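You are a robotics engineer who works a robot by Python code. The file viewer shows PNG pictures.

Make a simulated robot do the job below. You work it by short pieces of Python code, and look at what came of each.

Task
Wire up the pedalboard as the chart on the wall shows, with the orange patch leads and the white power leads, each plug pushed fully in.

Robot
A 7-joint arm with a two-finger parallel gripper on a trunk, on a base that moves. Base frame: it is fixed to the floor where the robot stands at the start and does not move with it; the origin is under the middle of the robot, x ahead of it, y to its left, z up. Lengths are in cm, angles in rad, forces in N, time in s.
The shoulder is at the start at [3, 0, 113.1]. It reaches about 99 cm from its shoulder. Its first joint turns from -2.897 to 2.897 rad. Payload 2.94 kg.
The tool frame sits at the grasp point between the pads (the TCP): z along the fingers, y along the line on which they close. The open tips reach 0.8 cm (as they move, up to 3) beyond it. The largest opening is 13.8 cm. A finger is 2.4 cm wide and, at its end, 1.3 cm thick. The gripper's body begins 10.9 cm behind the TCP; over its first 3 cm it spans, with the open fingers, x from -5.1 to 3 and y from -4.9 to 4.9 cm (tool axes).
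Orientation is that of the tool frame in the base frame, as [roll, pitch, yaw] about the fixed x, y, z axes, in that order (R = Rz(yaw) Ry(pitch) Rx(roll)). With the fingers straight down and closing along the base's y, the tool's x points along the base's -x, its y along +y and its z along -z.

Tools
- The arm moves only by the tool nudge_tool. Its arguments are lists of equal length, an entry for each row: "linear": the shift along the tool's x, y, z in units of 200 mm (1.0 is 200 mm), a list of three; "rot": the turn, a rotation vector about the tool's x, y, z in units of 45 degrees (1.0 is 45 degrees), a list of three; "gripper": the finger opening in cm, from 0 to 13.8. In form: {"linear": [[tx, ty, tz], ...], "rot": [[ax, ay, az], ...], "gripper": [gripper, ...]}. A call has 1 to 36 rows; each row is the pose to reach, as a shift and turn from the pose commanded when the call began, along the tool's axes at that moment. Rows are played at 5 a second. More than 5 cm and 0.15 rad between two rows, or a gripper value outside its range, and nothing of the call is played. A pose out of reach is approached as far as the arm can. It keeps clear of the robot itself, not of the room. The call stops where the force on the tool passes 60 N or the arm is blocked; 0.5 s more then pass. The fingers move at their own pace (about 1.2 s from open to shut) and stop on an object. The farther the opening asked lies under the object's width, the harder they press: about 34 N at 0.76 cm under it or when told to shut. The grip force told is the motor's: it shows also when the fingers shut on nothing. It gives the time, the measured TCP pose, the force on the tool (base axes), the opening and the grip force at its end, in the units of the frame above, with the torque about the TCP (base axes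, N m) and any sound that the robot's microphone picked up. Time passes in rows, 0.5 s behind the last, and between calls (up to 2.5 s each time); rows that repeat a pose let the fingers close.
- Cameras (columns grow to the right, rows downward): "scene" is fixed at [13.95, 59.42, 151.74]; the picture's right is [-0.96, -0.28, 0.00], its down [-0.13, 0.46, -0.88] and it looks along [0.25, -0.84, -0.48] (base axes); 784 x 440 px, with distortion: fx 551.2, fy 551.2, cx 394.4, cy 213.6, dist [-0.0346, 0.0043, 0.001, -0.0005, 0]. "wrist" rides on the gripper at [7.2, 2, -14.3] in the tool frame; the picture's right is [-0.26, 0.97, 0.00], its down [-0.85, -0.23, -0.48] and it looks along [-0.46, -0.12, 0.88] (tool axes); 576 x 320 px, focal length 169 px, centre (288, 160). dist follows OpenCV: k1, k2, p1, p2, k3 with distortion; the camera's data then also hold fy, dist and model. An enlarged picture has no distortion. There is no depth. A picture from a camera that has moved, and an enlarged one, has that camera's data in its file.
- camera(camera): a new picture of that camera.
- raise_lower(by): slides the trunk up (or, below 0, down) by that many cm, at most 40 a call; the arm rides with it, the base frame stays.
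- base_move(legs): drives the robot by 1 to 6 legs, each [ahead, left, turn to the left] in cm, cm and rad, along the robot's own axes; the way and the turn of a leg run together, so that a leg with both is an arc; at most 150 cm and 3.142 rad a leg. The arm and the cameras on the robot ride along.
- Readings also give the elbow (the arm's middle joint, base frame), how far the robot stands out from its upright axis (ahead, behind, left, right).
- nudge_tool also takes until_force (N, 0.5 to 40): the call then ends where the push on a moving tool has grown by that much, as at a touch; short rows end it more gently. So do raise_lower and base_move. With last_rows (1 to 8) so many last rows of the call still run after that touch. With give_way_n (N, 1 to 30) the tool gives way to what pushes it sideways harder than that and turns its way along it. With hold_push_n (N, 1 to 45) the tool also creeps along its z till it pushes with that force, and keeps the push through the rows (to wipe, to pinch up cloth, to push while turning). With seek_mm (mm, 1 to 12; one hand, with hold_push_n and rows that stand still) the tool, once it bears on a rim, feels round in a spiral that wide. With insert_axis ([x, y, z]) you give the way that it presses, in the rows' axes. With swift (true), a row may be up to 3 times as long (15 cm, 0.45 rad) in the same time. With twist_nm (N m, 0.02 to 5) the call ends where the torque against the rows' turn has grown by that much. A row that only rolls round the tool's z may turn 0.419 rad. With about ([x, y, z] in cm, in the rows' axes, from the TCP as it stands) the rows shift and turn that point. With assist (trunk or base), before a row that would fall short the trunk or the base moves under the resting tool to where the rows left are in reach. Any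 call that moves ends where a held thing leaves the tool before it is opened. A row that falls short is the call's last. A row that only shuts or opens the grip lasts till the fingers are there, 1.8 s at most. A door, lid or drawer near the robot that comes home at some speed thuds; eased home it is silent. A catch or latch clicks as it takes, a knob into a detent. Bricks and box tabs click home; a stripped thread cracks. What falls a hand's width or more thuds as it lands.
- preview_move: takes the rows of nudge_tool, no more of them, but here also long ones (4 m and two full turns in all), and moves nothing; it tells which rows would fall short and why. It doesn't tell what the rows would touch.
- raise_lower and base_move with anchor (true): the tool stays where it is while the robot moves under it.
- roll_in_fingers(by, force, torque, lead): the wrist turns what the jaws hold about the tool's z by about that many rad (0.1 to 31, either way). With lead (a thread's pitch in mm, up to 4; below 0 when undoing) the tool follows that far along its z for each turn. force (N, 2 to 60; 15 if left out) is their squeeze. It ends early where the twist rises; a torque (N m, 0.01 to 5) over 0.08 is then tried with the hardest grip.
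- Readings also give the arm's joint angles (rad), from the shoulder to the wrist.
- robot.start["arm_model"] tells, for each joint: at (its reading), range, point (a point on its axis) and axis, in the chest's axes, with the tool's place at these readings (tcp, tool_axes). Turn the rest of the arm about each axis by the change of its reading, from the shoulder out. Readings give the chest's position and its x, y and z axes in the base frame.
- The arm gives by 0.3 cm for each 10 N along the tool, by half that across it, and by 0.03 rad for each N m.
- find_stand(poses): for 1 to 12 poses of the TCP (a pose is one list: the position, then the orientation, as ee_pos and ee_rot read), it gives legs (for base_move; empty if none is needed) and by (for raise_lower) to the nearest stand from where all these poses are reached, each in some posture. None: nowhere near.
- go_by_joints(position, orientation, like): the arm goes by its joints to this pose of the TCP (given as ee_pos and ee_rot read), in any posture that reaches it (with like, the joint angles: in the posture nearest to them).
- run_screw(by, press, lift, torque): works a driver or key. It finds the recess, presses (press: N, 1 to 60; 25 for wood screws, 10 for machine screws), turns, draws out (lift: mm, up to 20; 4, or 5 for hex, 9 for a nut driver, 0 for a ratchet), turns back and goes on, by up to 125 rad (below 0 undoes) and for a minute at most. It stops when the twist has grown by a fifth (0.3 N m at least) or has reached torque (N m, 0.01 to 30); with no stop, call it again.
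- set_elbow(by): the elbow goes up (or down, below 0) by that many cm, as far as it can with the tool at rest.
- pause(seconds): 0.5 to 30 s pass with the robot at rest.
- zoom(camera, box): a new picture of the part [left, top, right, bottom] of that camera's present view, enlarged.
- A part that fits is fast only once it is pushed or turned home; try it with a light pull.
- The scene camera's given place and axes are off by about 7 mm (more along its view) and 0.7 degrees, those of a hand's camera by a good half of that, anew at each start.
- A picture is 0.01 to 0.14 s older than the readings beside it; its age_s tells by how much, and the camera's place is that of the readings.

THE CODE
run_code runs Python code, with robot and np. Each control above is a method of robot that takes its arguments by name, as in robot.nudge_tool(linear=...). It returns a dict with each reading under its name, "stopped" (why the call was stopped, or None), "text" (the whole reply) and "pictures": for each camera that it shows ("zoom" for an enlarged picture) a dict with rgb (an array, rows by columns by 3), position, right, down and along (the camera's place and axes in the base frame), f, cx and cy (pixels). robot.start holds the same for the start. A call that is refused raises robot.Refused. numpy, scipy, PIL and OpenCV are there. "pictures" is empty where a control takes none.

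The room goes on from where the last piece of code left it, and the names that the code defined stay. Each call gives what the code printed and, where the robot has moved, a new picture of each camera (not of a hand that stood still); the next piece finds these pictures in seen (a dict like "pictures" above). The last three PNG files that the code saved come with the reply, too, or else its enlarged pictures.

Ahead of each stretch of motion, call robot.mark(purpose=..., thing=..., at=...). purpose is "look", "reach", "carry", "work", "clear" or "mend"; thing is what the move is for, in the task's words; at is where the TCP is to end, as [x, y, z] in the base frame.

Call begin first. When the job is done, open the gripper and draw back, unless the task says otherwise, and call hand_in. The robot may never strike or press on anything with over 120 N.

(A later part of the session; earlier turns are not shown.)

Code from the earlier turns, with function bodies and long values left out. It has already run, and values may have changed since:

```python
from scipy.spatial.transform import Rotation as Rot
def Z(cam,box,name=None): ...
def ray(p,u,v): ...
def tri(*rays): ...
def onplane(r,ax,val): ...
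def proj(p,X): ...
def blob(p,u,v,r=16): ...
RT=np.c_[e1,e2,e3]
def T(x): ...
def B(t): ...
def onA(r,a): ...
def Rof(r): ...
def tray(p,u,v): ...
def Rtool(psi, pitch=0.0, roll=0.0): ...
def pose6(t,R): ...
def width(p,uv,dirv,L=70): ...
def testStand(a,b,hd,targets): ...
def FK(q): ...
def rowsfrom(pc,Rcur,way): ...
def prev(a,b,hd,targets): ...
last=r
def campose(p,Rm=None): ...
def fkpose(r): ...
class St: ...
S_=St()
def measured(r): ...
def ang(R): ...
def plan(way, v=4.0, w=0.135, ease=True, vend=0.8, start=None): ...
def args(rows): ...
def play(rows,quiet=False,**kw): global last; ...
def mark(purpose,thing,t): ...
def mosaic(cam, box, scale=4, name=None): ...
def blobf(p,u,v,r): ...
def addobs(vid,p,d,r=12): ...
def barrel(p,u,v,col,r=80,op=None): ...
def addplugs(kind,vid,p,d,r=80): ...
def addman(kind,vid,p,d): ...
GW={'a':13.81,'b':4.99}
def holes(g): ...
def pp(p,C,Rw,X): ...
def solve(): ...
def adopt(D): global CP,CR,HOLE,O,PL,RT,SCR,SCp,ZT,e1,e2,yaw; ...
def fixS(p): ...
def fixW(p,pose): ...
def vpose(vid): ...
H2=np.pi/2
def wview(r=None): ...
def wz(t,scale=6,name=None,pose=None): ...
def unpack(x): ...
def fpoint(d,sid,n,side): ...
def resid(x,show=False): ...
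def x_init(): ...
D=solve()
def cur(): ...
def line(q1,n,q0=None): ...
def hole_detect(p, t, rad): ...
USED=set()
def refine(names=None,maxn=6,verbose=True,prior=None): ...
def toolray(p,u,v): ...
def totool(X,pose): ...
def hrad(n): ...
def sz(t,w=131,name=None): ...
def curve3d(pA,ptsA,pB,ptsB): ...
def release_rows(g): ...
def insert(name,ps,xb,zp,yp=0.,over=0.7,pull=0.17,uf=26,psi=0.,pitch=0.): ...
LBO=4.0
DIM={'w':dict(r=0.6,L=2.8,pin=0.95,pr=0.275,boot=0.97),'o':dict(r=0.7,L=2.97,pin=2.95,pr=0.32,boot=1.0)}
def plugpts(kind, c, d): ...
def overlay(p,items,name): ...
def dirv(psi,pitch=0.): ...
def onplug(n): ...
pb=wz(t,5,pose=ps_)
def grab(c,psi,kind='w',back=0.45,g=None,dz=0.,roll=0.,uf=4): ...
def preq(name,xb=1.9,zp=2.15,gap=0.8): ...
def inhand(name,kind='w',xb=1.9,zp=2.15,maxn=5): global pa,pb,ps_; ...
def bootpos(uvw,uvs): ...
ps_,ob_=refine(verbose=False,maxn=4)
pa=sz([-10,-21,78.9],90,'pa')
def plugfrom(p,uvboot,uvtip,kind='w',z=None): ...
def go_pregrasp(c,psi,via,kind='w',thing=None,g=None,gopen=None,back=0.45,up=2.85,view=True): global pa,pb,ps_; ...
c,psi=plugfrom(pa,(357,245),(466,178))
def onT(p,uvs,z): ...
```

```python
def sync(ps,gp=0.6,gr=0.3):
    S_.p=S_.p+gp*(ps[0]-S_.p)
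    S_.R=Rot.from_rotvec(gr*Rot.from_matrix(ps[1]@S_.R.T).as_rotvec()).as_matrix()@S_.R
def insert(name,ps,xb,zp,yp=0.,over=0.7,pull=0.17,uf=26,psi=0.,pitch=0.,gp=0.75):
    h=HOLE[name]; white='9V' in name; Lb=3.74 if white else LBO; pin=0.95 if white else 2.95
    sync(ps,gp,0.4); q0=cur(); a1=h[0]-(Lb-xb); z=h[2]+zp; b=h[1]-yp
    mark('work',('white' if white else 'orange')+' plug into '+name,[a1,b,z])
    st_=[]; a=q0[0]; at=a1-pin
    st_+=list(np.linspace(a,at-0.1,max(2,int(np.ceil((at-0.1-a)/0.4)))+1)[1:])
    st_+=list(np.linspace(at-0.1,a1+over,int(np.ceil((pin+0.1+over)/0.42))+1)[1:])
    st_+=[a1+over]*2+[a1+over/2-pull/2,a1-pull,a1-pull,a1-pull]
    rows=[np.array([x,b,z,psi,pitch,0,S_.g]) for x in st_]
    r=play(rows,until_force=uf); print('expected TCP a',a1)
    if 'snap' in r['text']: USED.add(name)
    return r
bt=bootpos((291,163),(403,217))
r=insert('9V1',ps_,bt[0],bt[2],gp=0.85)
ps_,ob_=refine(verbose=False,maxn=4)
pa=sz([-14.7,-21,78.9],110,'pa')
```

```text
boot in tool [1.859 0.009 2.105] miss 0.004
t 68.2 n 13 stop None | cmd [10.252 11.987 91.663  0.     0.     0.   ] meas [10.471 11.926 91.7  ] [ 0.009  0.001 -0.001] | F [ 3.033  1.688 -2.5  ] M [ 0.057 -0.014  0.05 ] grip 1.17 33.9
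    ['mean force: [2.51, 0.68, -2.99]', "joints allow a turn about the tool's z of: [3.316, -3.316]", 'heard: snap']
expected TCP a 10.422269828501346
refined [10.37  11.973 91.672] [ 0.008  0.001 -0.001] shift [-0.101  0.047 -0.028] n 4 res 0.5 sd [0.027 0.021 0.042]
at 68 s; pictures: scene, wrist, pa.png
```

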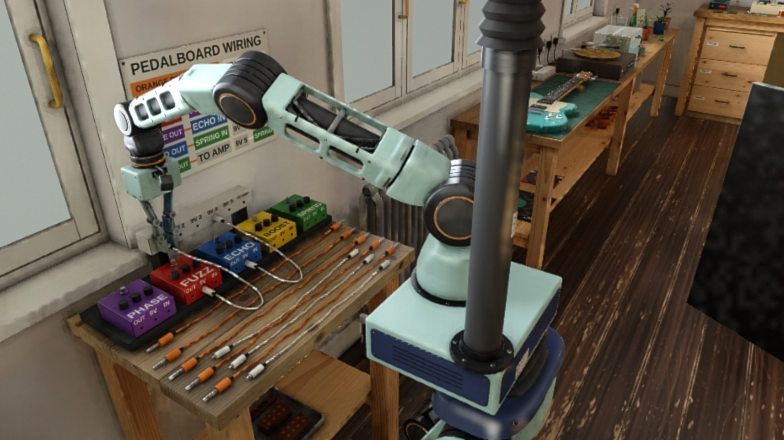

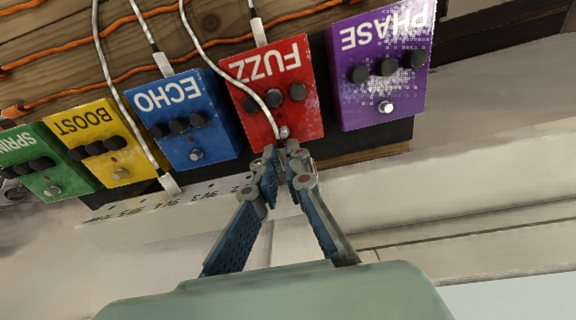

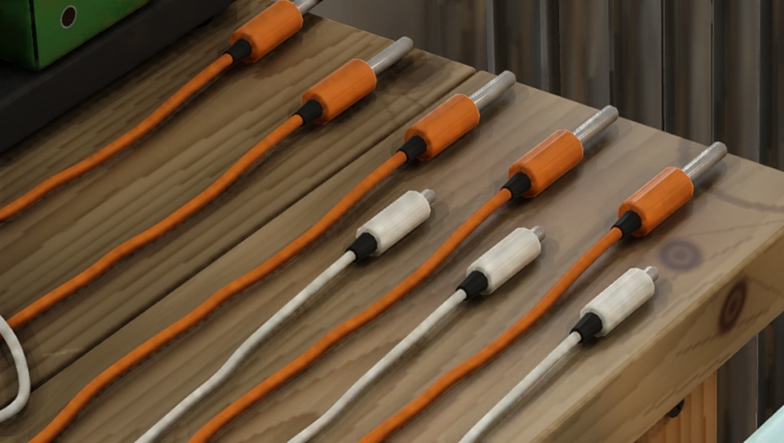

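```python
def go_pregrasp(c,psi,via,kind='w',thing=None,g=None,gopen=None,back=0.45,up=2.85,roll=0.,lift=2.6):
    global ps_,pb,pa
    g=g or (1.65 if kind=='w' else 2.1)
    q=cur(); q[6]=gopen or (last['grip_width']+0.55)
    d=np.array([np.cos(psi),np.sin(psi)]); e=(c[0]-back*d[0],c[1]-back*d[1],ZT+2.76+up,psi,0,roll,g)
    way=[(q[0]-0.3,q[1],q[2]+lift,q[3],0,0,q[6])]+[tuple(v)+(0,0,g) for v in via]+[e]
    mark('clear','white power lead' if last['grip_width']<1.3 else 'orange patch lead',way[0])
    play([q],quiet=True) if False else None
    mark('reach',thing or ('white power lead' if kind=='w' else 'orange patch lead'),[e[0],e[1],ZT+2.76])
    r=play([q]+list(plan(way,start=q)))
    ps_,ob_=refine(verbose=False,maxn=3)
    pb=wz(c,4,pose=ps_); overlay(pb,[(kind,B(c),dirv(psi))],'pb')
c,psi=plugfrom(pa,(352,255),(433,194)); print(PL['W3R'])
c=PL['W3R'].copy();psi=-H2
go_pregrasp(c,psi,[(3,5,95.5,-0.35),(-8,-10,93,-1.0),(-14,-19,87.5,-1.45)])
```

```text
plug [-14.811 -20.903  78.901] psi -1.567 len 4.7
[-14.668 -21.126  78.901]
t 72.5 n 16 stop None | cmd [-14.668 -20.676  83.911  -1.571   0.      0.   ] meas [-14.537 -21.055  83.86 ] [-1.569  0.004 -0.004] | F [-0.256 -0.185  0.3  ] M [ 0.034 -0.042  0.01 ] grip 1.65 0.1
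    ["joints allow a turn about the tool's z of: [2.793, -4.887]"]
refined [-14.603 -20.998  83.886] [-1.571  0.002 -0.004] shift [-0.066  0.057  0.026] n 3 res 0.8 sd [0.02  0.023 0.035]
at 72 s; pictures: scene, wrist, pb.png
```

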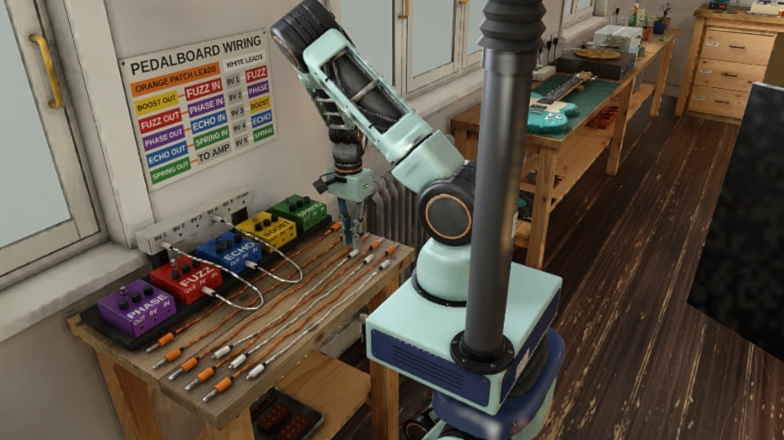

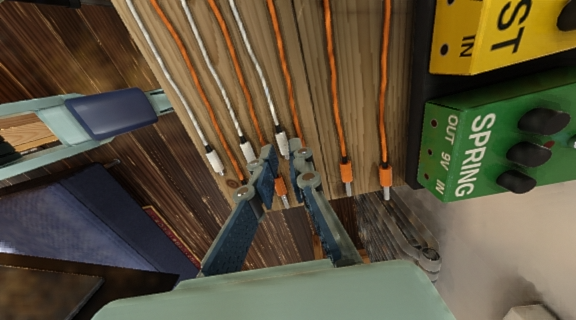

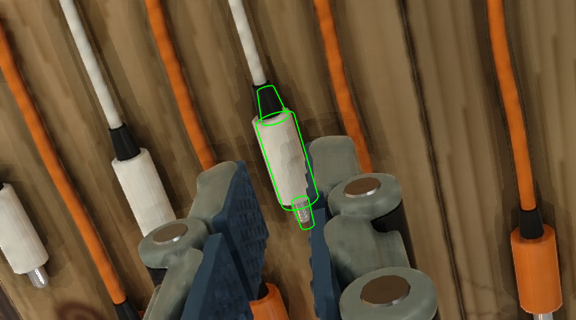

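```python
sync(ps_)
if grab([-14.76,-21.0,0],-H2,g=1.65):
    tq=preq('BOOST 9V'); mark('carry','white power lead to BOOST 9V',tq+[1.7,0,0,0,0,0,0])
    r=play(plan([(-14.6,-20.4,83.2,-H2+0.12,0,0,0),(-12.3,-18,85.0,-0.9,0,0,0),(-8.5,-14,85.1,-0.25,0,0,0),(-5.5,-12.3,tq[2],0,0,0,0),tq],v=3.5))
    inhand('BOOST 9V')
```

```text
t 74.2 n 6 stop None | cmd [-14.76  -20.55   81.061  -1.571   0.      0.   ] meas [-14.731 -20.539  81.13 ] [-1.568 -0.001  0.003] | F [-0.044  1.139 -1.1  ] M [-0.003  0.01   0.   ] grip 1.65 0.1
    ["joints allow a turn about the tool's z of: [2.967, -5.061]"]
grip 1.21 33.7 F [ 0.286  0.09  -0.1  ]
t 78.3 n 14 stop None | cmd [ -3.59  -12.192  84.612   0.      0.      0.   ] meas [ -3.555 -12.244  84.54 ] [0.002 0.004 0.006] | F [0.829 0.365 0.5  ] M [-0.029 -0.009  0.03 ] grip 1.21 34.0
    ["joints allow a turn about the tool's z of: [4.014, -3.491]"]
refined [ -3.531 -12.194  84.7  ] [0.003 0.004 0.005] shift [0.024 0.051 0.16 ] n 5 res 0.5 sd [0.012 0.013 0.016]
pred scene [393.669 221.131] wrist [289.7   159.935]
at 78 s; pictures: scene, wrist, pa.png, pb.png
```

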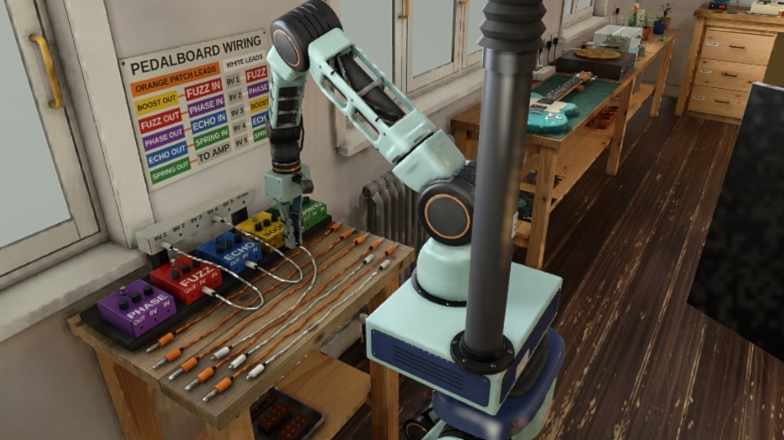

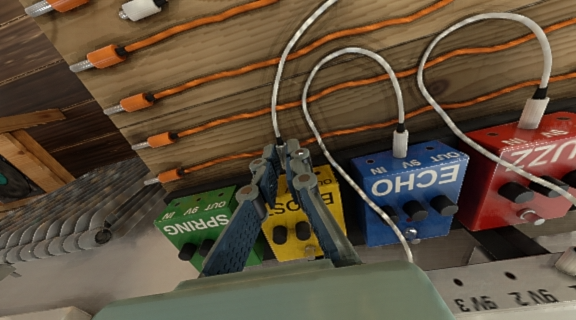

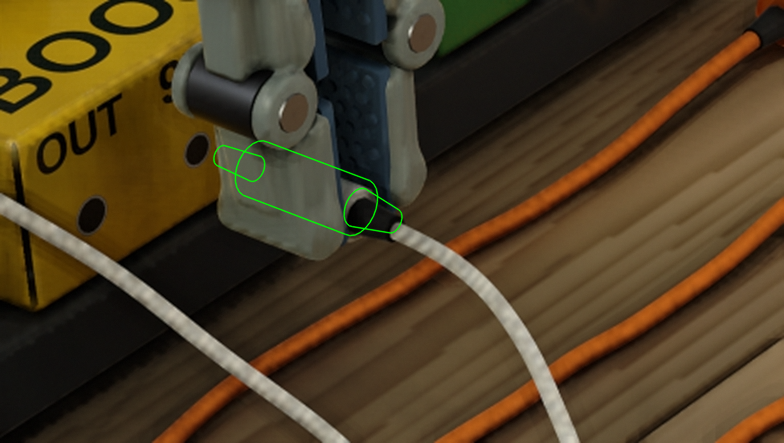

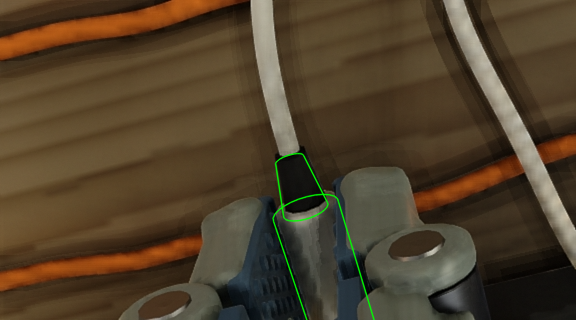

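```python
bt=bootpos((288,155),(396,230))
r=insert('BOOST 9V',ps_,bt[0],bt[2])
ps_,ob_=refine(verbose=False,maxn=4)
pa=sz([-14.7,20,78.9],110,'pa')
```

```text
boot in tool [ 1.912 -0.037  2.377] miss 0.004
t 81.0 n 13 stop None | cmd [ -1.998 -12.192  84.839   0.      0.      0.   ] meas [ -1.756 -12.13   84.72 ] [ 0.004  0.001 -0.002] | F [ 2.243 -0.133 -1.7  ] M [-0.017 -0.047  0.   ] grip 1.21 33.8
    ['mean force: [1.71, -0.86, -0.65]', "joints allow a turn about the tool's z of: [4.014, -3.491]", 'heard: snap']
expected TCP a -1.8281343269772736
refined [ -1.808 -12.204  84.852] [ 0.002  0.001 -0.001] shift [-0.052 -0.075  0.132] n 4 res 1.0 sd [0.012 0.012 0.016]
at 81 s; pictures: scene, wrist, pa.png
```

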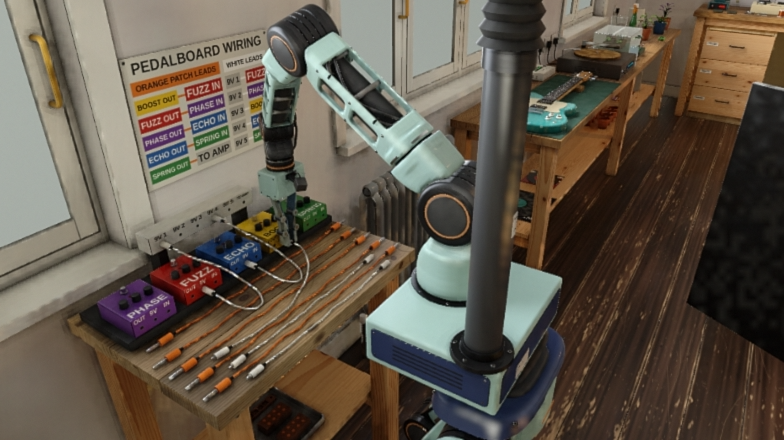

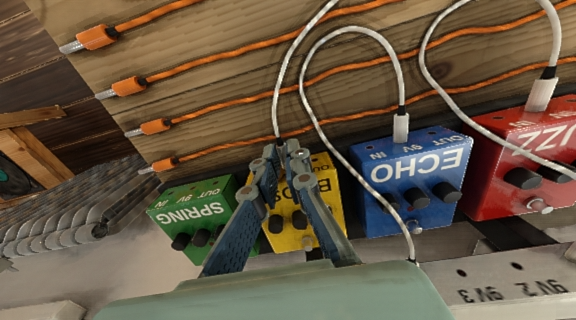

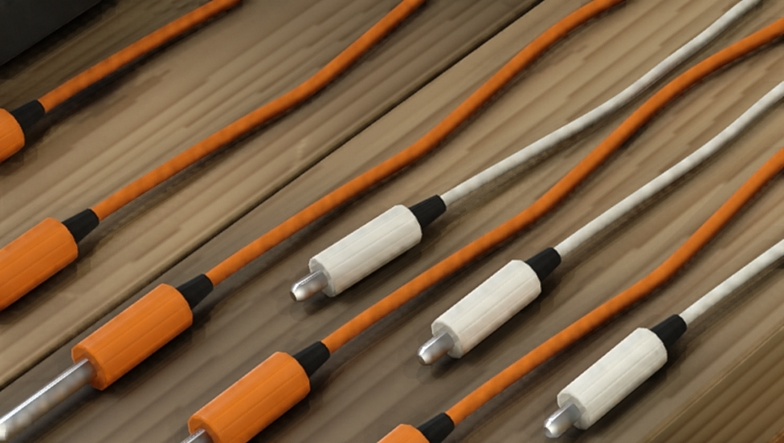

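```python
c,psi=plugfrom(pa,(442,201),(295,292))
go_pregrasp(c,psi,[(-6,-8,90.5,0.3),(-12,6,91,1.0),(-14.5,18,87,1.4)])
```

```text
plug [-14.927  21.257  78.901] psi 1.446 len 4.66
t 84.9 n 16 stop None | cmd [-14.983  20.81   83.911   1.446   0.      0.   ] meas [-15.077  20.864  84.   ] [ 1.451 -0.003  0.004] | F [0.071 0.442 0.3  ] M [-0.023 -0.028 -0.05 ] grip 1.72 0.1
    ["joints allow a turn about the tool's z of: [4.887, -2.967]"]
refined [-15.088  20.821  83.982] [ 1.451 -0.003  0.004] shift [-0.011 -0.043 -0.018] n 3 res 0.2 sd [0.035 0.025 0.037]
at 85 s; pictures: scene, wrist, pb.png
```

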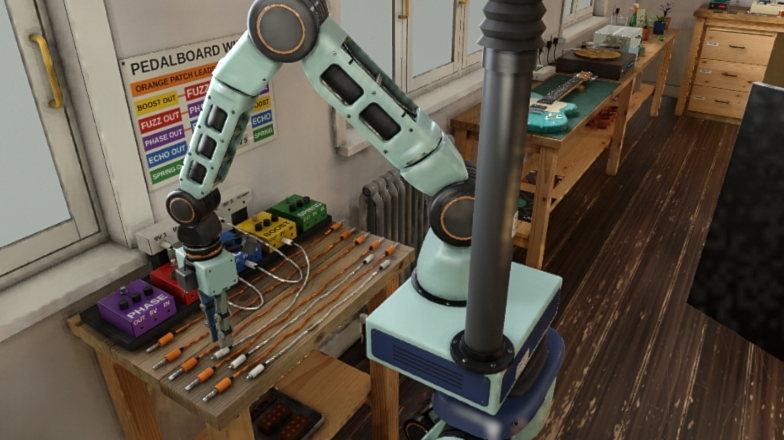

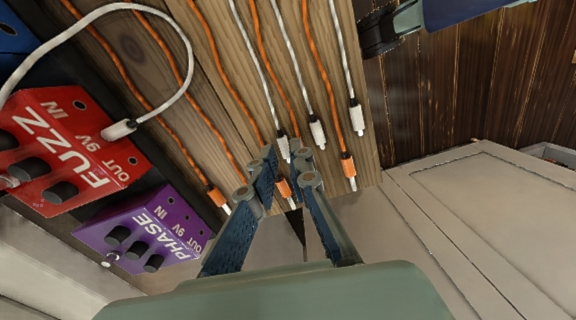

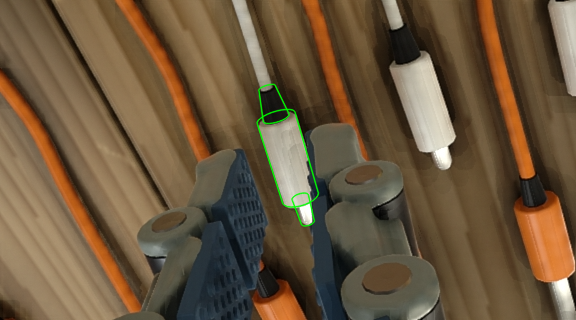

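```python
print(onT(pb,[(325,50),(345,110),(360,155)],ZT+0.45),onT(pb,[(170,70),(188,120),(202,158)],ZT+0.45))
sync(ps_)
if grab([-14.86,21.26,0],1.49,g=1.62,dz=-0.07):
    tq=preq('9V3',zp=2.1); mark('carry','white power lead to 9V 3',tq+[1.7,0,0,0,0,0,0])
    r=play(plan([(-15.1,20.3,83.4,1.42,0,0,0),(-16,13,88,1.1,0,0,0),(-10,6,93,0.55,0,0,0),(1,2.8,93.2,0.08,0,0,0),(6.8,2.4,tq[2]+0.1,0,0,0,0),tq],v=3.8))
    inhand('9V3',zp=2.1)
```

```text
[[-17.21   18.541  78.751]
 [-17.107  20.473  78.751]
 [-17.024  22.038  78.751]] [[-12.76   17.375  78.751]
 [-12.547  18.971  78.751]
 [-12.384  20.269  78.751]]
t 86.6 n 6 stop None | cmd [-14.896  20.811  80.991   1.49    0.      0.   ] meas [-14.794  20.597  81.   ] [ 1.489 -0.003  0.005] | F [-0.256 -0.185  0.4  ] M [-0.041  0.029 -0.01 ] grip 1.72 0.0
    ["joints allow a turn about the tool's z of: [5.061, -2.967]"]
grip 1.19 34.2 F [ 0.082  1.074 -0.2  ]
t 90.8 n 15 stop None | cmd [ 8.713  2.394 91.658  0.     0.     0.   ] meas [ 8.936  2.24  91.82 ] [ 0.    -0.001 -0.002] | F [-0.687  0.518 -0.4  ] M [ 0.019  0.006 -0.04 ] grip 1.19 33.7
    ["joints allow a turn about the tool's z of: [3.491, -3.316]"]
refined [ 8.855  2.403 91.749] [-0.001 -0.001 -0.   ] shift [-0.081  0.163 -0.071] n 3 res 0.4 sd [0.018 0.015 0.024]
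pred scene [400.398 221.616] wrist [289.535 160.986]
at 91 s; pictures: scene, wrist, pa.png, pb.png
```

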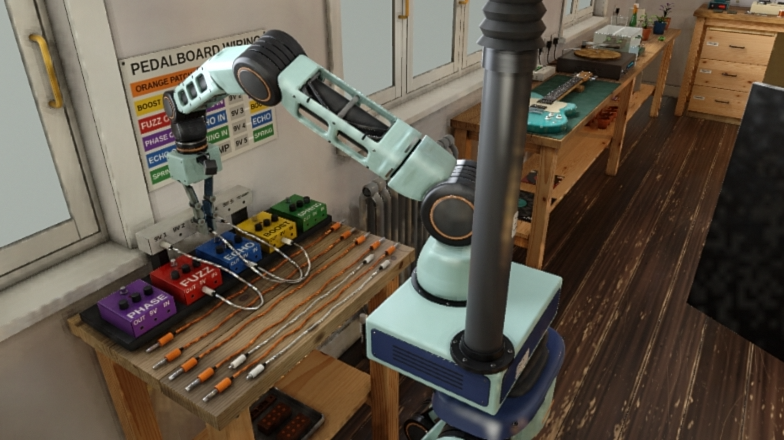

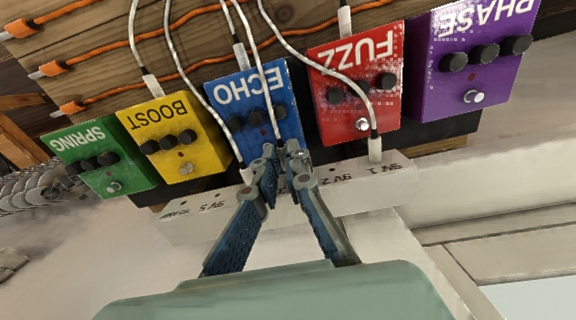

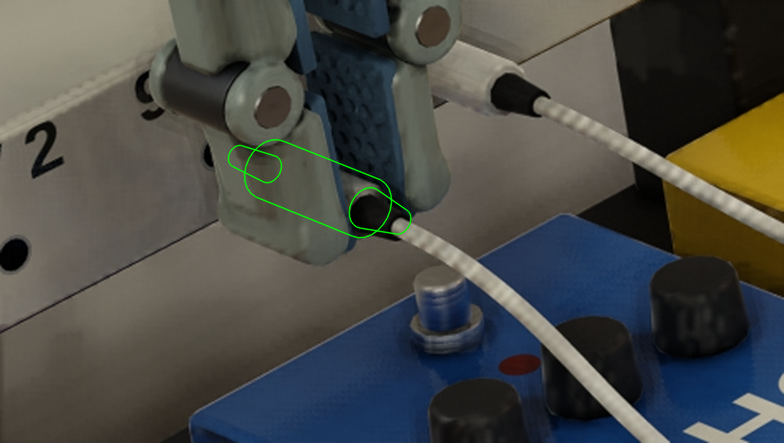

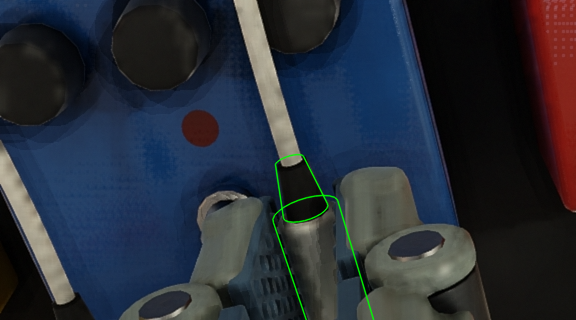

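```python
bt=bootpos((291,165),(399,227))
r=insert('9V3',ps_,bt[0],bt[2],gp=0.6)
ps_,ob_=refine(verbose=False,maxn=4)
pa=sz([-4,-27,79.5],80,'pa'); pc_=sz([-4,25,79.5],80,'pc'); pd_=sz([-6,0,82],200,'pd')
```

```text
boot in tool [ 1.765 -0.033  2.279] miss 0.009
t 93.5 n 13 stop None | cmd [10.158  2.394 91.838  0.     0.     0.   ] meas [10.278  2.337 91.69 ] [-0.002  0.005 -0.004] | F [ 5.359 -1.04  -3.1  ] M [-0.036 -0.053 -0.03 ] grip 1.19 33.3
    ['mean force: [4.16, -2.65, -1.25]', "joints allow a turn about the tool's z of: [3.491, -3.316]", 'heard: snap']
expected TCP a 10.32814923598328
refined [10.344  2.399 91.748] [-0.003  0.005 -0.003] shift [0.066 0.062 0.058] n 3 res 0.3 sd [0.016 0.013 0.023]
at 94 s; pictures: scene, wrist, pa.png, pc.png, pd.png
```

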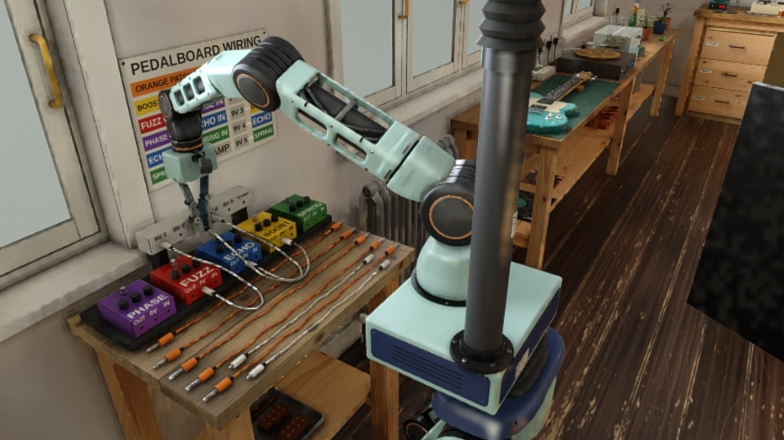

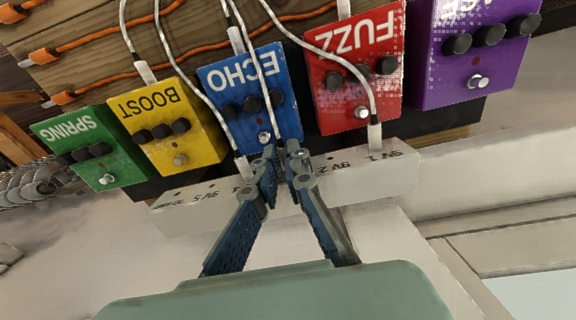

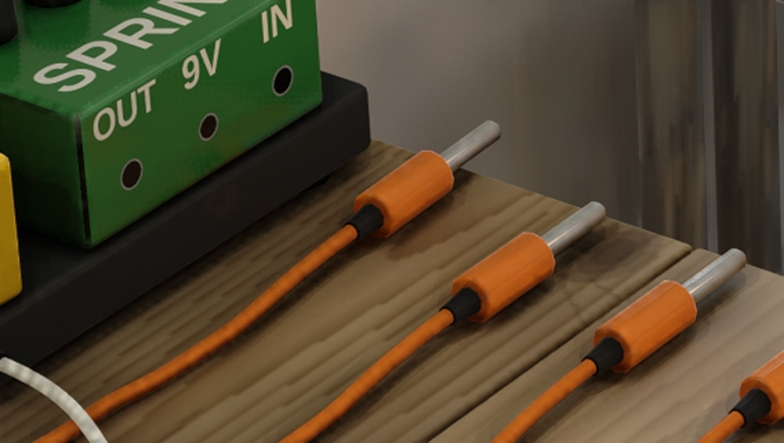

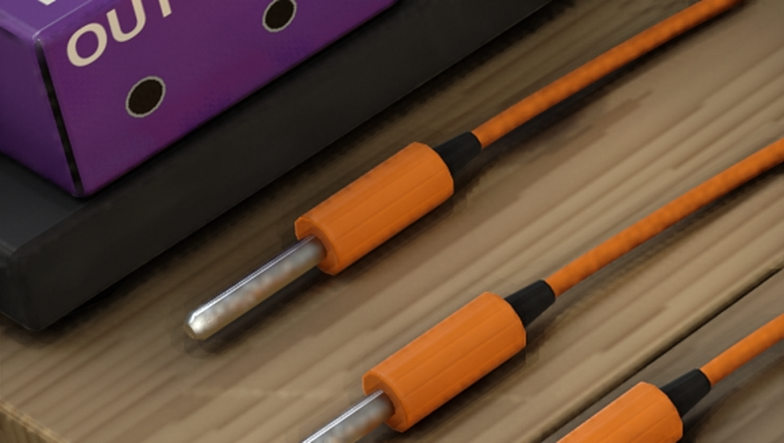

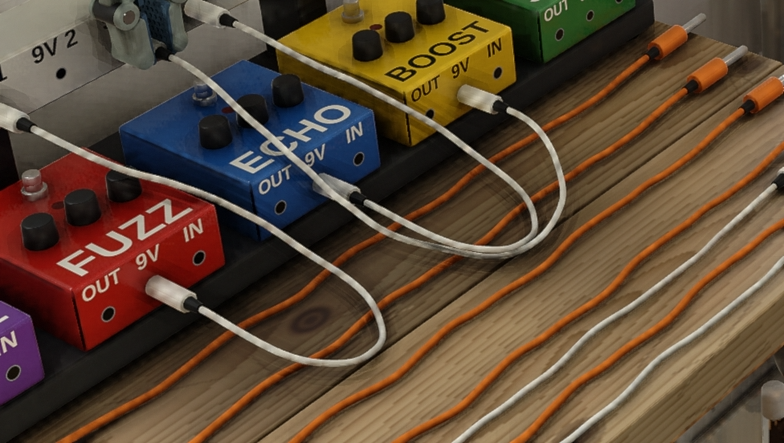

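```python
c,psi=plugfrom(pa,(352,229),(497,127),'o'); cL,psiL=plugfrom(pc_,(478,139),(192,329),'o')
def tipq(a,b,ztip,psi,roll,g):
    R=RT.T@Rtool(psi,0,roll); p=np.array([a,b,ztip])-2.62*R[:,2]
    return np.array([p[0],p[1],p[2],psi,0,roll,g])
d=np.array([np.cos(psi),np.sin(psi)]); gp_=c[:2]-0.5*d
e=tipq(gp_[0]-0.55,gp_[1],ZT+0.53+2.8,psi,0.2,1.9); print(e)
q=cur();q[6]=last['grip_width']+0.55
way=[(q[0]-0.3,q[1],q[2]+2.6,0,0,0,q[6]),(3,-8,96,-0.5,0,0.04,1.9),(-4.8,-22,92,-1.25,0,0.15,1.9),e]
mark('reach','orange patch lead',[gp_[0],gp_[1],ZT+2.8])
rows=[q]+list(plan(way,start=q)); print(robot.preview_move(**args(rows))['text'])
r=play(rows)
ps_,ob_=refine(verbose=False,maxn=3)
pb=wz(c,4,pose=ps_); overlay(pb,[('o',B(c),dirv(psi)),onplug('O2R')],'pb')
pa=sz([-3,-28,81.5],80)
im=pa['rgb'].copy(); GW['n']=1.9; D['fz']=np.r_[D['fz'],2.62]
for n in('k1','k2'):
    for s_ in(1,-1): print(n,s_,proj(pa,ps_[0]+ps_[1]@fpoint(D,'n',n,s_)))
overlay(pa,[('o',B(c),dirv(psi))],'pa')
```

```text
plug [ -2.653 -29.256  79.001] psi -1.538 len 6.71
plug [-2.721 24.902 79.001] psi 1.574 len 6.79
[ -3.739 -28.774  84.199  -1.538   0.      0.2     1.9  ]
every row is in reach
t 97.9 n 16 stop None | cmd [ -3.739 -28.774  84.199  -1.538   0.      0.2  ] meas [ -3.887 -28.723  83.94 ] [-1.535 -0.001  0.201] | F [-0.256 -0.185 -0.2  ] M [ 0.003 -0.01   0.03 ] grip 1.87 0.1
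    ["joints allow a turn about the tool's z of: [2.793, -4.712]"]
refined [ -3.887 -28.723  83.94 ] [-1.535 -0.001  0.201] shift [0. 0. 0.] n 0 res 0 sd [0.09 0.09 0.09]
k1 1 [334.251  91.33 ]
k1 -1 [475.536 163.84 ]
k2 1 [346.847 -34.58 ]
k2 -1 [496.875  40.785]
at 98 s; pictures: scene, wrist, pb.png, pa.png
```

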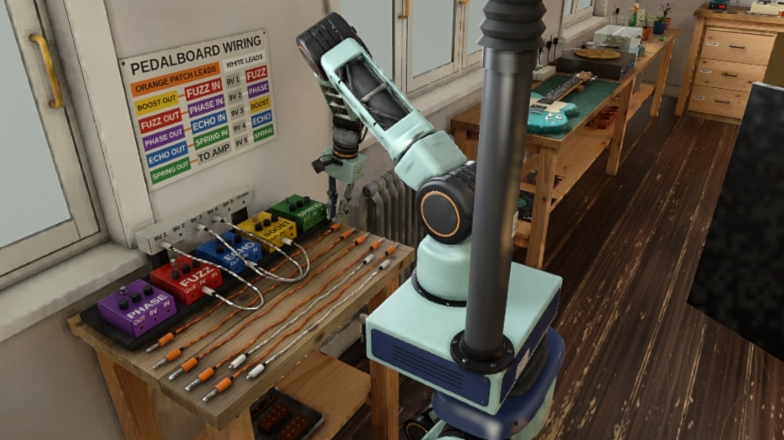

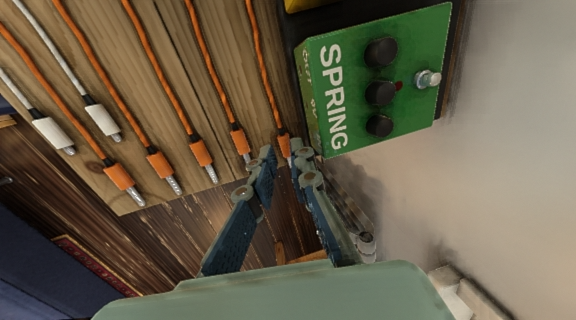

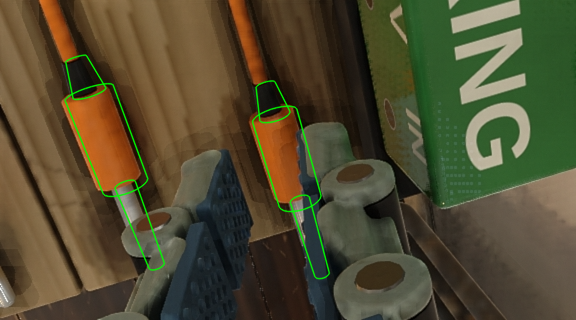

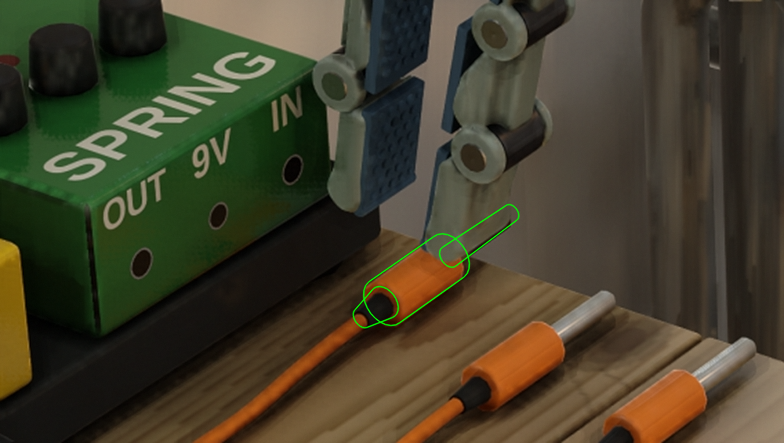

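```python
sync((B([-3.77,-28.72,84.06]),ps_[1]))
def tiltpick(c,psi,sgn,shift=1.0,back=0.5):
    d=np.array([np.cos(psi),np.sin(psi)]); g0=c[:2]-back*d; a0,b0=g0
    q1=tipq(a0-0.27,b0,ZT+0.55+1.3,psi,0.2*sgn,1.9); q2=tipq(a0,b0,ZT+0.55,psi,0.2*sgn,1.9)
    q3=tipq(a0-0.55*shift,b0,ZT+0.38,psi,0.11*sgn,1.9); q4=tipq(a0-shift,b0,ZT+0.14,psi,0,1.9)
    rows=line(q1,2)+line(q2,3,q1)+line(q3,2,q2)+line(q4,2,q3)
    r=play(rows,until_force=4)
    if r['stopped'] is not None: return False
    q4[6]=0; r=play([q4]); return True
tiltpick(c,psi,1)
pa=sz([-3.6,-28,80],70,'pa'); pb=wz([-3.6,-27.5,79],6,'pb')
```

```text
t 100.4 n 9 stop None | cmd [ -3.669 -28.757  81.061  -1.538   0.      0.   ] meas [ -3.761 -28.956  80.95 ] [-1.535  0.001  0.003] | F [-0.482 -0.466 -0.4  ] M [-0.007 -0.044  0.02 ] grip 1.87 0.1
    ["joints allow a turn about the tool's z of: [2.618, -4.538]"]
t 101.0 n 1 stop None | cmd [ -3.669 -28.757  81.061  -1.538   0.      0.   ] meas [ -3.751 -28.953  80.94 ] [-1.535  0.001  0.003] | F [ 0.412  0.025 -0.3  ] M [-0.038 -0.012 -0.03 ] grip 1.4 33.9
    ['mean force: [0.27, 0.11, -0.3]', "joints allow a turn about the tool's z of: [2.618, -4.538]"]
at 101 s; pictures: scene, wrist, pa.png, pb.png
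```

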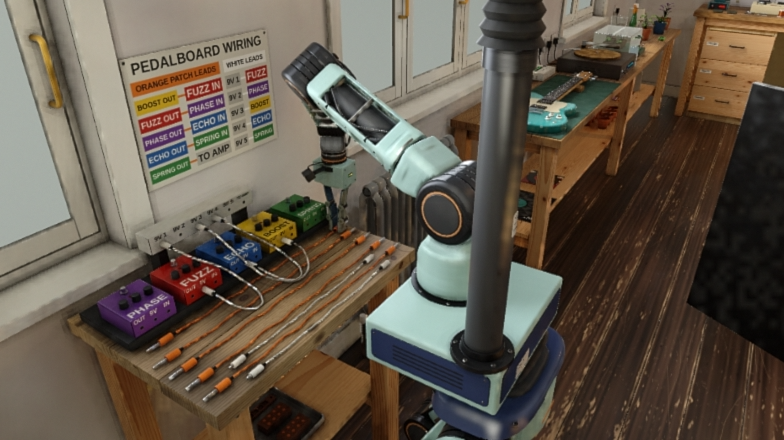

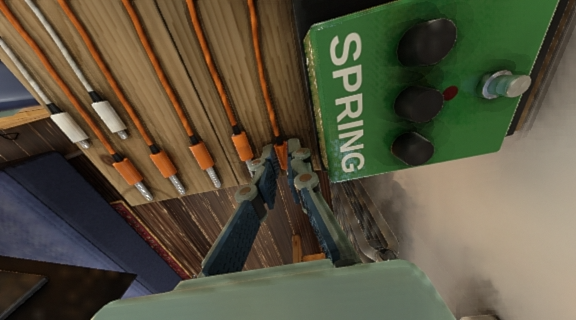

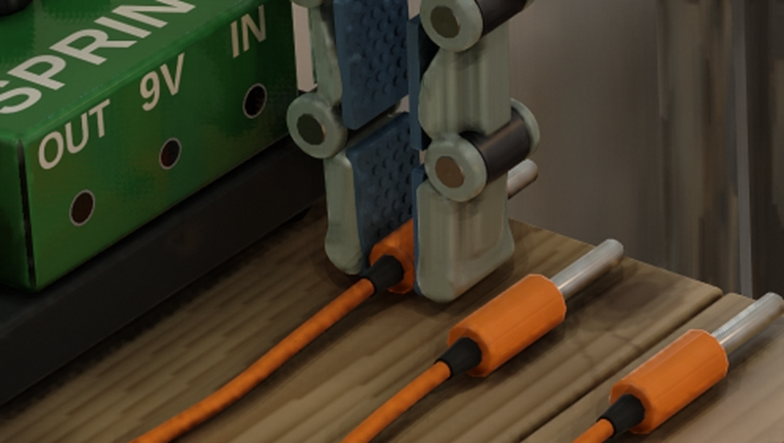

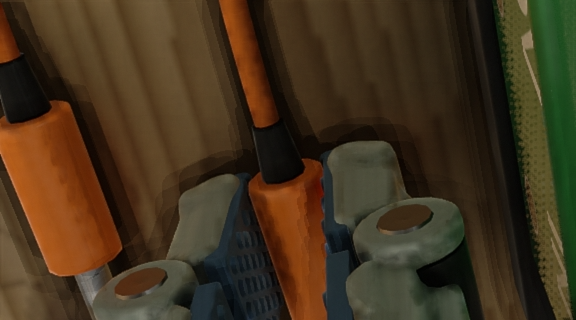

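```python
LBO=3.9
bt_=onplane(toolray(pb,265,127),2,2.03); print(bt_)
tq=preq('SPRING OUT',xb=bt_[0],zp=2.05); mark('carry','orange patch lead to SPRING OUT',tq+[3.75,0,0,0,0,0,0])
r=play(plan([(-4.5,-28.7,83.0,-1.45,0,0,0),(-7.8,-27.5,84.8,-0.95,0,0,0),(-8.6,-23.8,84.9,-0.3,0,0,0),(-7.2,-21.45,tq[2],0,0,0,0),tq],v=3.5))
inhand('SPRING OUT','o',xb=bt_[0],zp=2.05)
```

```text
[ 2.126 -0.043  2.03 ]
t 104.3 n 14 stop None | cmd [ -5.524 -21.288  84.512   0.      0.      0.   ] meas [ -5.496 -21.136  84.42 ] [-0.002  0.004 -0.001] | F [-0.049  0.823 -0.4  ] M [ 0.012 -0.038  0.01 ] grip 1.4 34.2
    ["joints allow a turn about the tool's z of: [4.189, -3.316]"]
refined [ -5.544 -21.158  84.485] [-0.002  0.004 -0.   ] shift [-0.047 -0.022  0.065] n 4 res 0.6 sd [0.03  0.014 0.036]
pred scene [392.511 221.787] wrist [285.507 161.955]
at 104 s; pictures: scene, wrist, pa.png, pb.png
```

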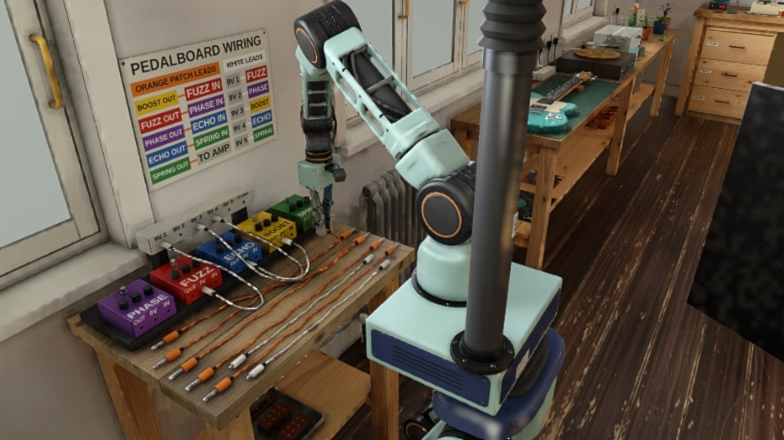

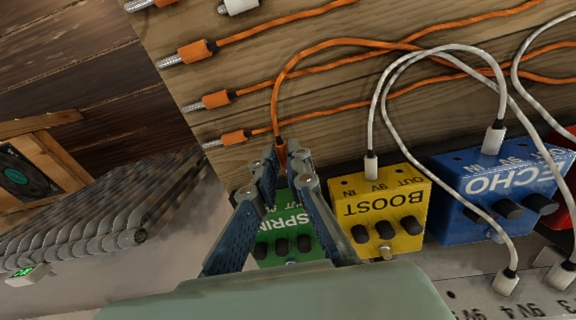

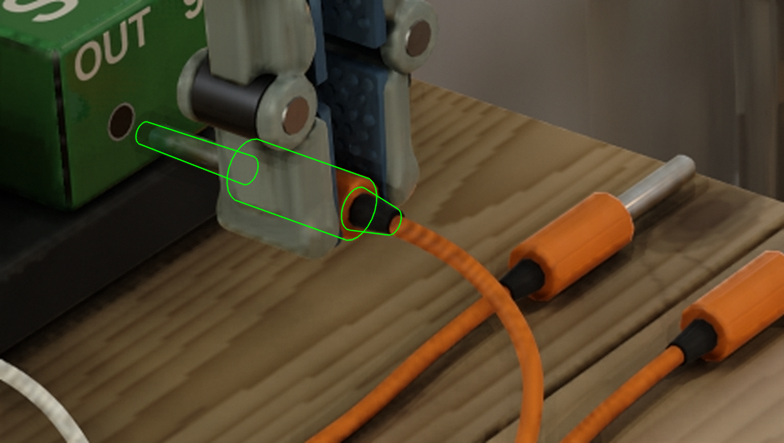

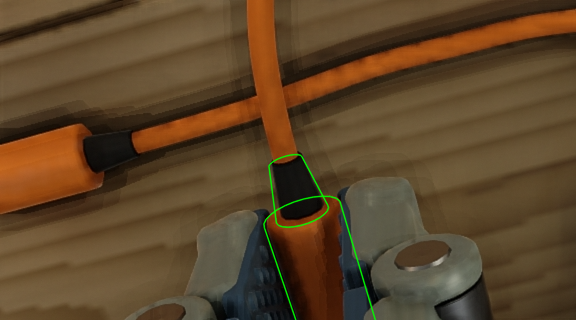

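```python
bt=bootpos((286,160),(396,225))
r=insert('SPRING OUT',ps_,bt[0],2.07,over=0.8,gp=0.7)
ps_,ob_=refine(verbose=False,maxn=4)
pc_=sz([-4,25,79.5],90,'pc'); pd_=sz([-6,0,81],220,'pd')
```

```text
boot in tool [ 2.164 -0.011  2.116] miss 0.034
t 108.0 n 18 stop None | cmd [ -1.906 -21.288  84.532   0.      0.      0.   ] meas [ -1.552 -21.447  84.5  ] [0.    0.005 0.001] | F [ 5.732  0.44  -1.8  ] M [-0.008 -0.076  0.05 ] grip 1.35 33.7
    ['mean force: [4.98, -0.53, -0.86]', "joints allow a turn about the tool's z of: [4.014, -3.142]", 'heard: snap']
expected TCP a -1.735507998895015
refined [ -1.615 -21.298  84.57 ] [-0.     0.005  0.001] shift [-0.063  0.149  0.07 ] n 3 res 0.5 sd [0.013 0.012 0.017]
at 108 s; pictures: scene, wrist, pc.png, pd.png
```

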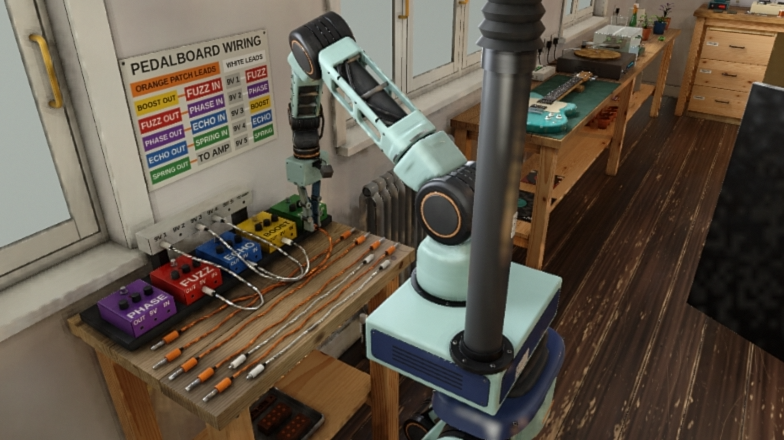

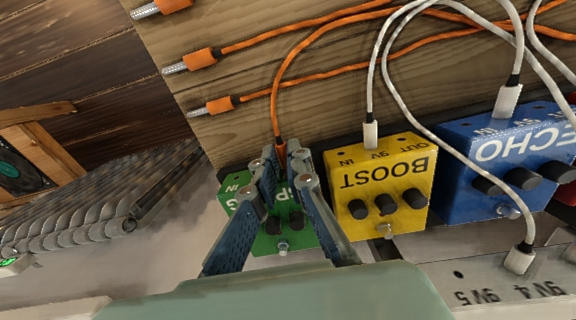

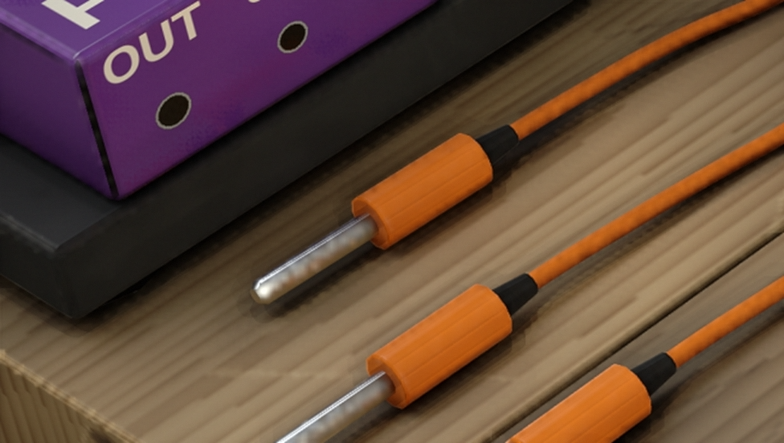

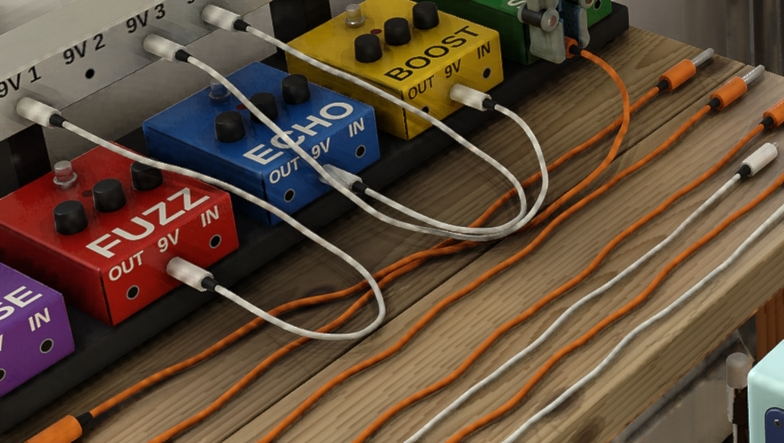

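```python
LBO=3.76; DIM['o'].update(L=2.8,boot=0.97,pin=3.0)
c,psi=plugfrom(pc_,(515,133),(258,293),'o'); c2,psi2=plugfrom(pc_,(533,281),(280,443),'o')
go_pregrasp(c,psi,[(-5,-16,91,0.25),(-6,2,93,0.85),(-4.5,19,88.5,1.45)],kind='o',g=1.85)
overlay(pb,[('o',B(c),dirv(psi)),('o',B(c2),dirv(psi2))],'pb')
```

```text
plug [-3.063 23.837 79.001] psi 1.526 len 6.72
plug [-7.615 26.91  79.001] psi 1.514 len 6.33
t 112.5 n 17 stop None | cmd [-3.083 23.387 83.911  1.526  0.     0.   ] meas [-3.174 23.349 83.88 ] [ 1.529 -0.003  0.   ] | F [-0.758  0.076 -0.3  ] M [ 0.009 -0.029 -0.02 ] grip 1.84 0.1
    ["joints allow a turn about the tool's z of: [4.887, -2.618]"]
refined [-3.138 23.376 83.962] [ 1.529 -0.003  0.   ] shift [0.037 0.027 0.082] n 2 res 0.4 sd [0.018 0.01  0.038]
at 113 s; pictures: scene, wrist, pb.png
```

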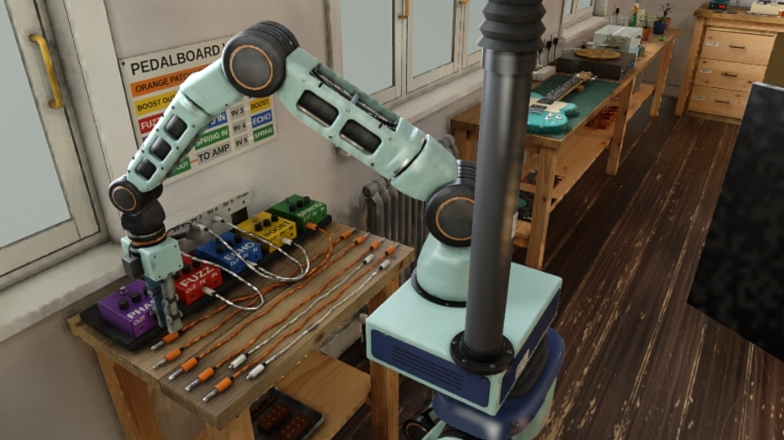

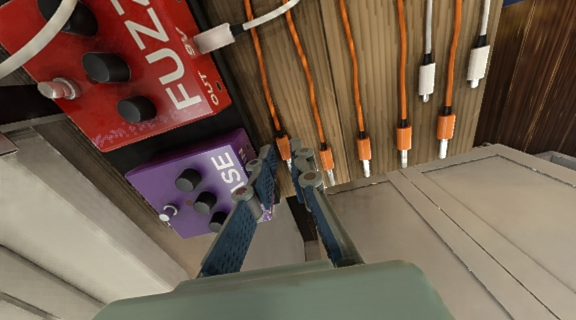

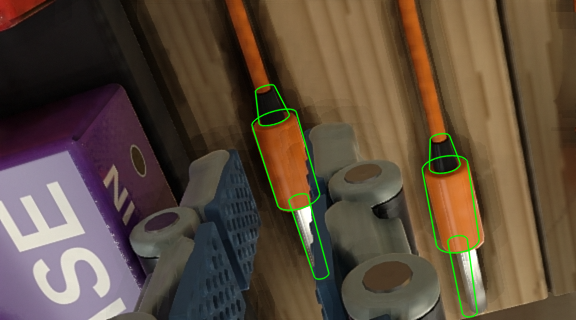

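```python
sync(ps_)
c[1]+=0.08
ok=tiltpick(c,psi,-1,shift=0.6)
pb=wz([-3.6,22,79],6,'pb'); pa=sz([-3.6,23,80],70,'pa')
```

```text
t 115.0 n 9 stop None | cmd [-3.686 23.417 81.061  1.526  0.     0.   ] meas [-3.717 23.44  81.04 ] [ 1.527 -0.004  0.004] | F [ 0.562 -0.452  0.1  ] M [0.02  0.038 0.02 ] grip 1.84 0.1
    ["joints allow a turn about the tool's z of: [4.887, -2.618]"]
t 115.7 n 1 stop None | cmd [-3.686 23.417 81.061  1.526  0.     0.   ] meas [-3.763 23.321 81.1  ] [ 1.529 -0.004  0.004] | F [-0.709 -0.747  0.5  ] M [ 0.003 -0.01  -0.01 ] grip 1.35 33.8
    ['mean force: [-0.21, -0.01, -0.09]', "joints allow a turn about the tool's z of: [4.887, -2.618]"]
at 116 s; pictures: scene, wrist, pb.png, pa.png
```

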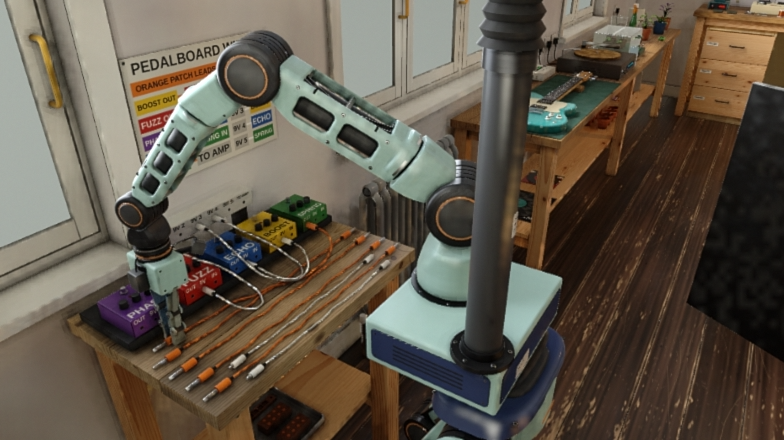

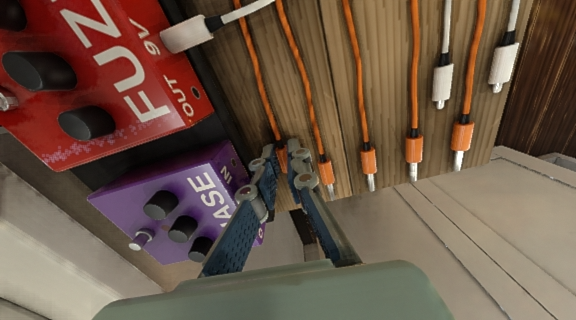

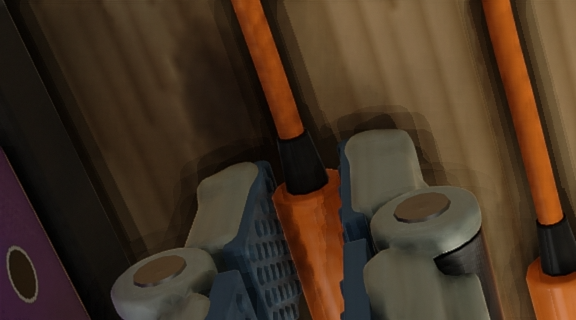

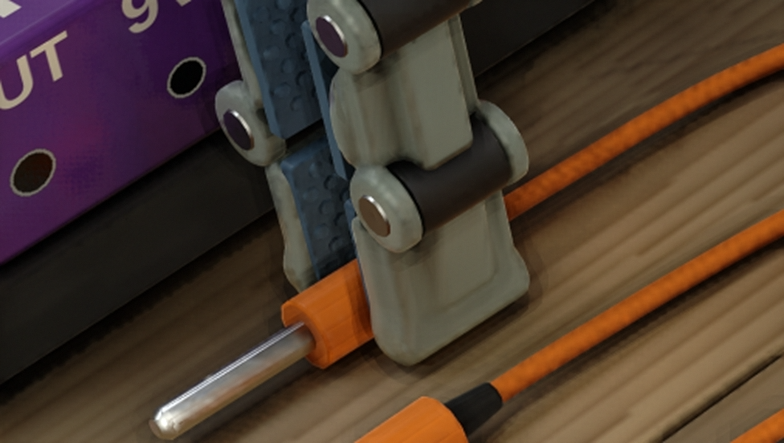

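```python
bt_=onplane(toolray(pb,291,137),2,2.07); print(bt_)
tq=preq('AMP',xb=bt_[0],zp=2.07); mark('carry','orange patch lead to TO AMP',tq+[3.75,0,0,0,0,0,0])
r=play(plan([(-4.8,23.2,83.0,1.6,0,0,0),(-13,20.5,85.2,1.8,0,0,0),(-21,12,86,1.8,0,0,0),(-22,2,88.5,1.45,0,0,0),(-16,-6,92,0.9,0,0,0)],v=4,vend=1.5))
pd_=sz([-10,-5,81],220,'pd')
```

```text
[ 1.694 -0.034  2.07 ]
t 119.0 n 14 stop None | cmd [-16.   -6.   92.    0.9   0.    0. ] meas [-15.709  -6.129  92.02 ] [0.9   0.    0.004] | F [-0.853  0.046 -0.1  ] M [ 0.009 -0.029  0.01 ] grip 1.44 33.9
    ["joints allow a turn about the tool's z of: [5.061, -2.967]"]
at 119 s; pictures: scene, wrist, pd.png
```

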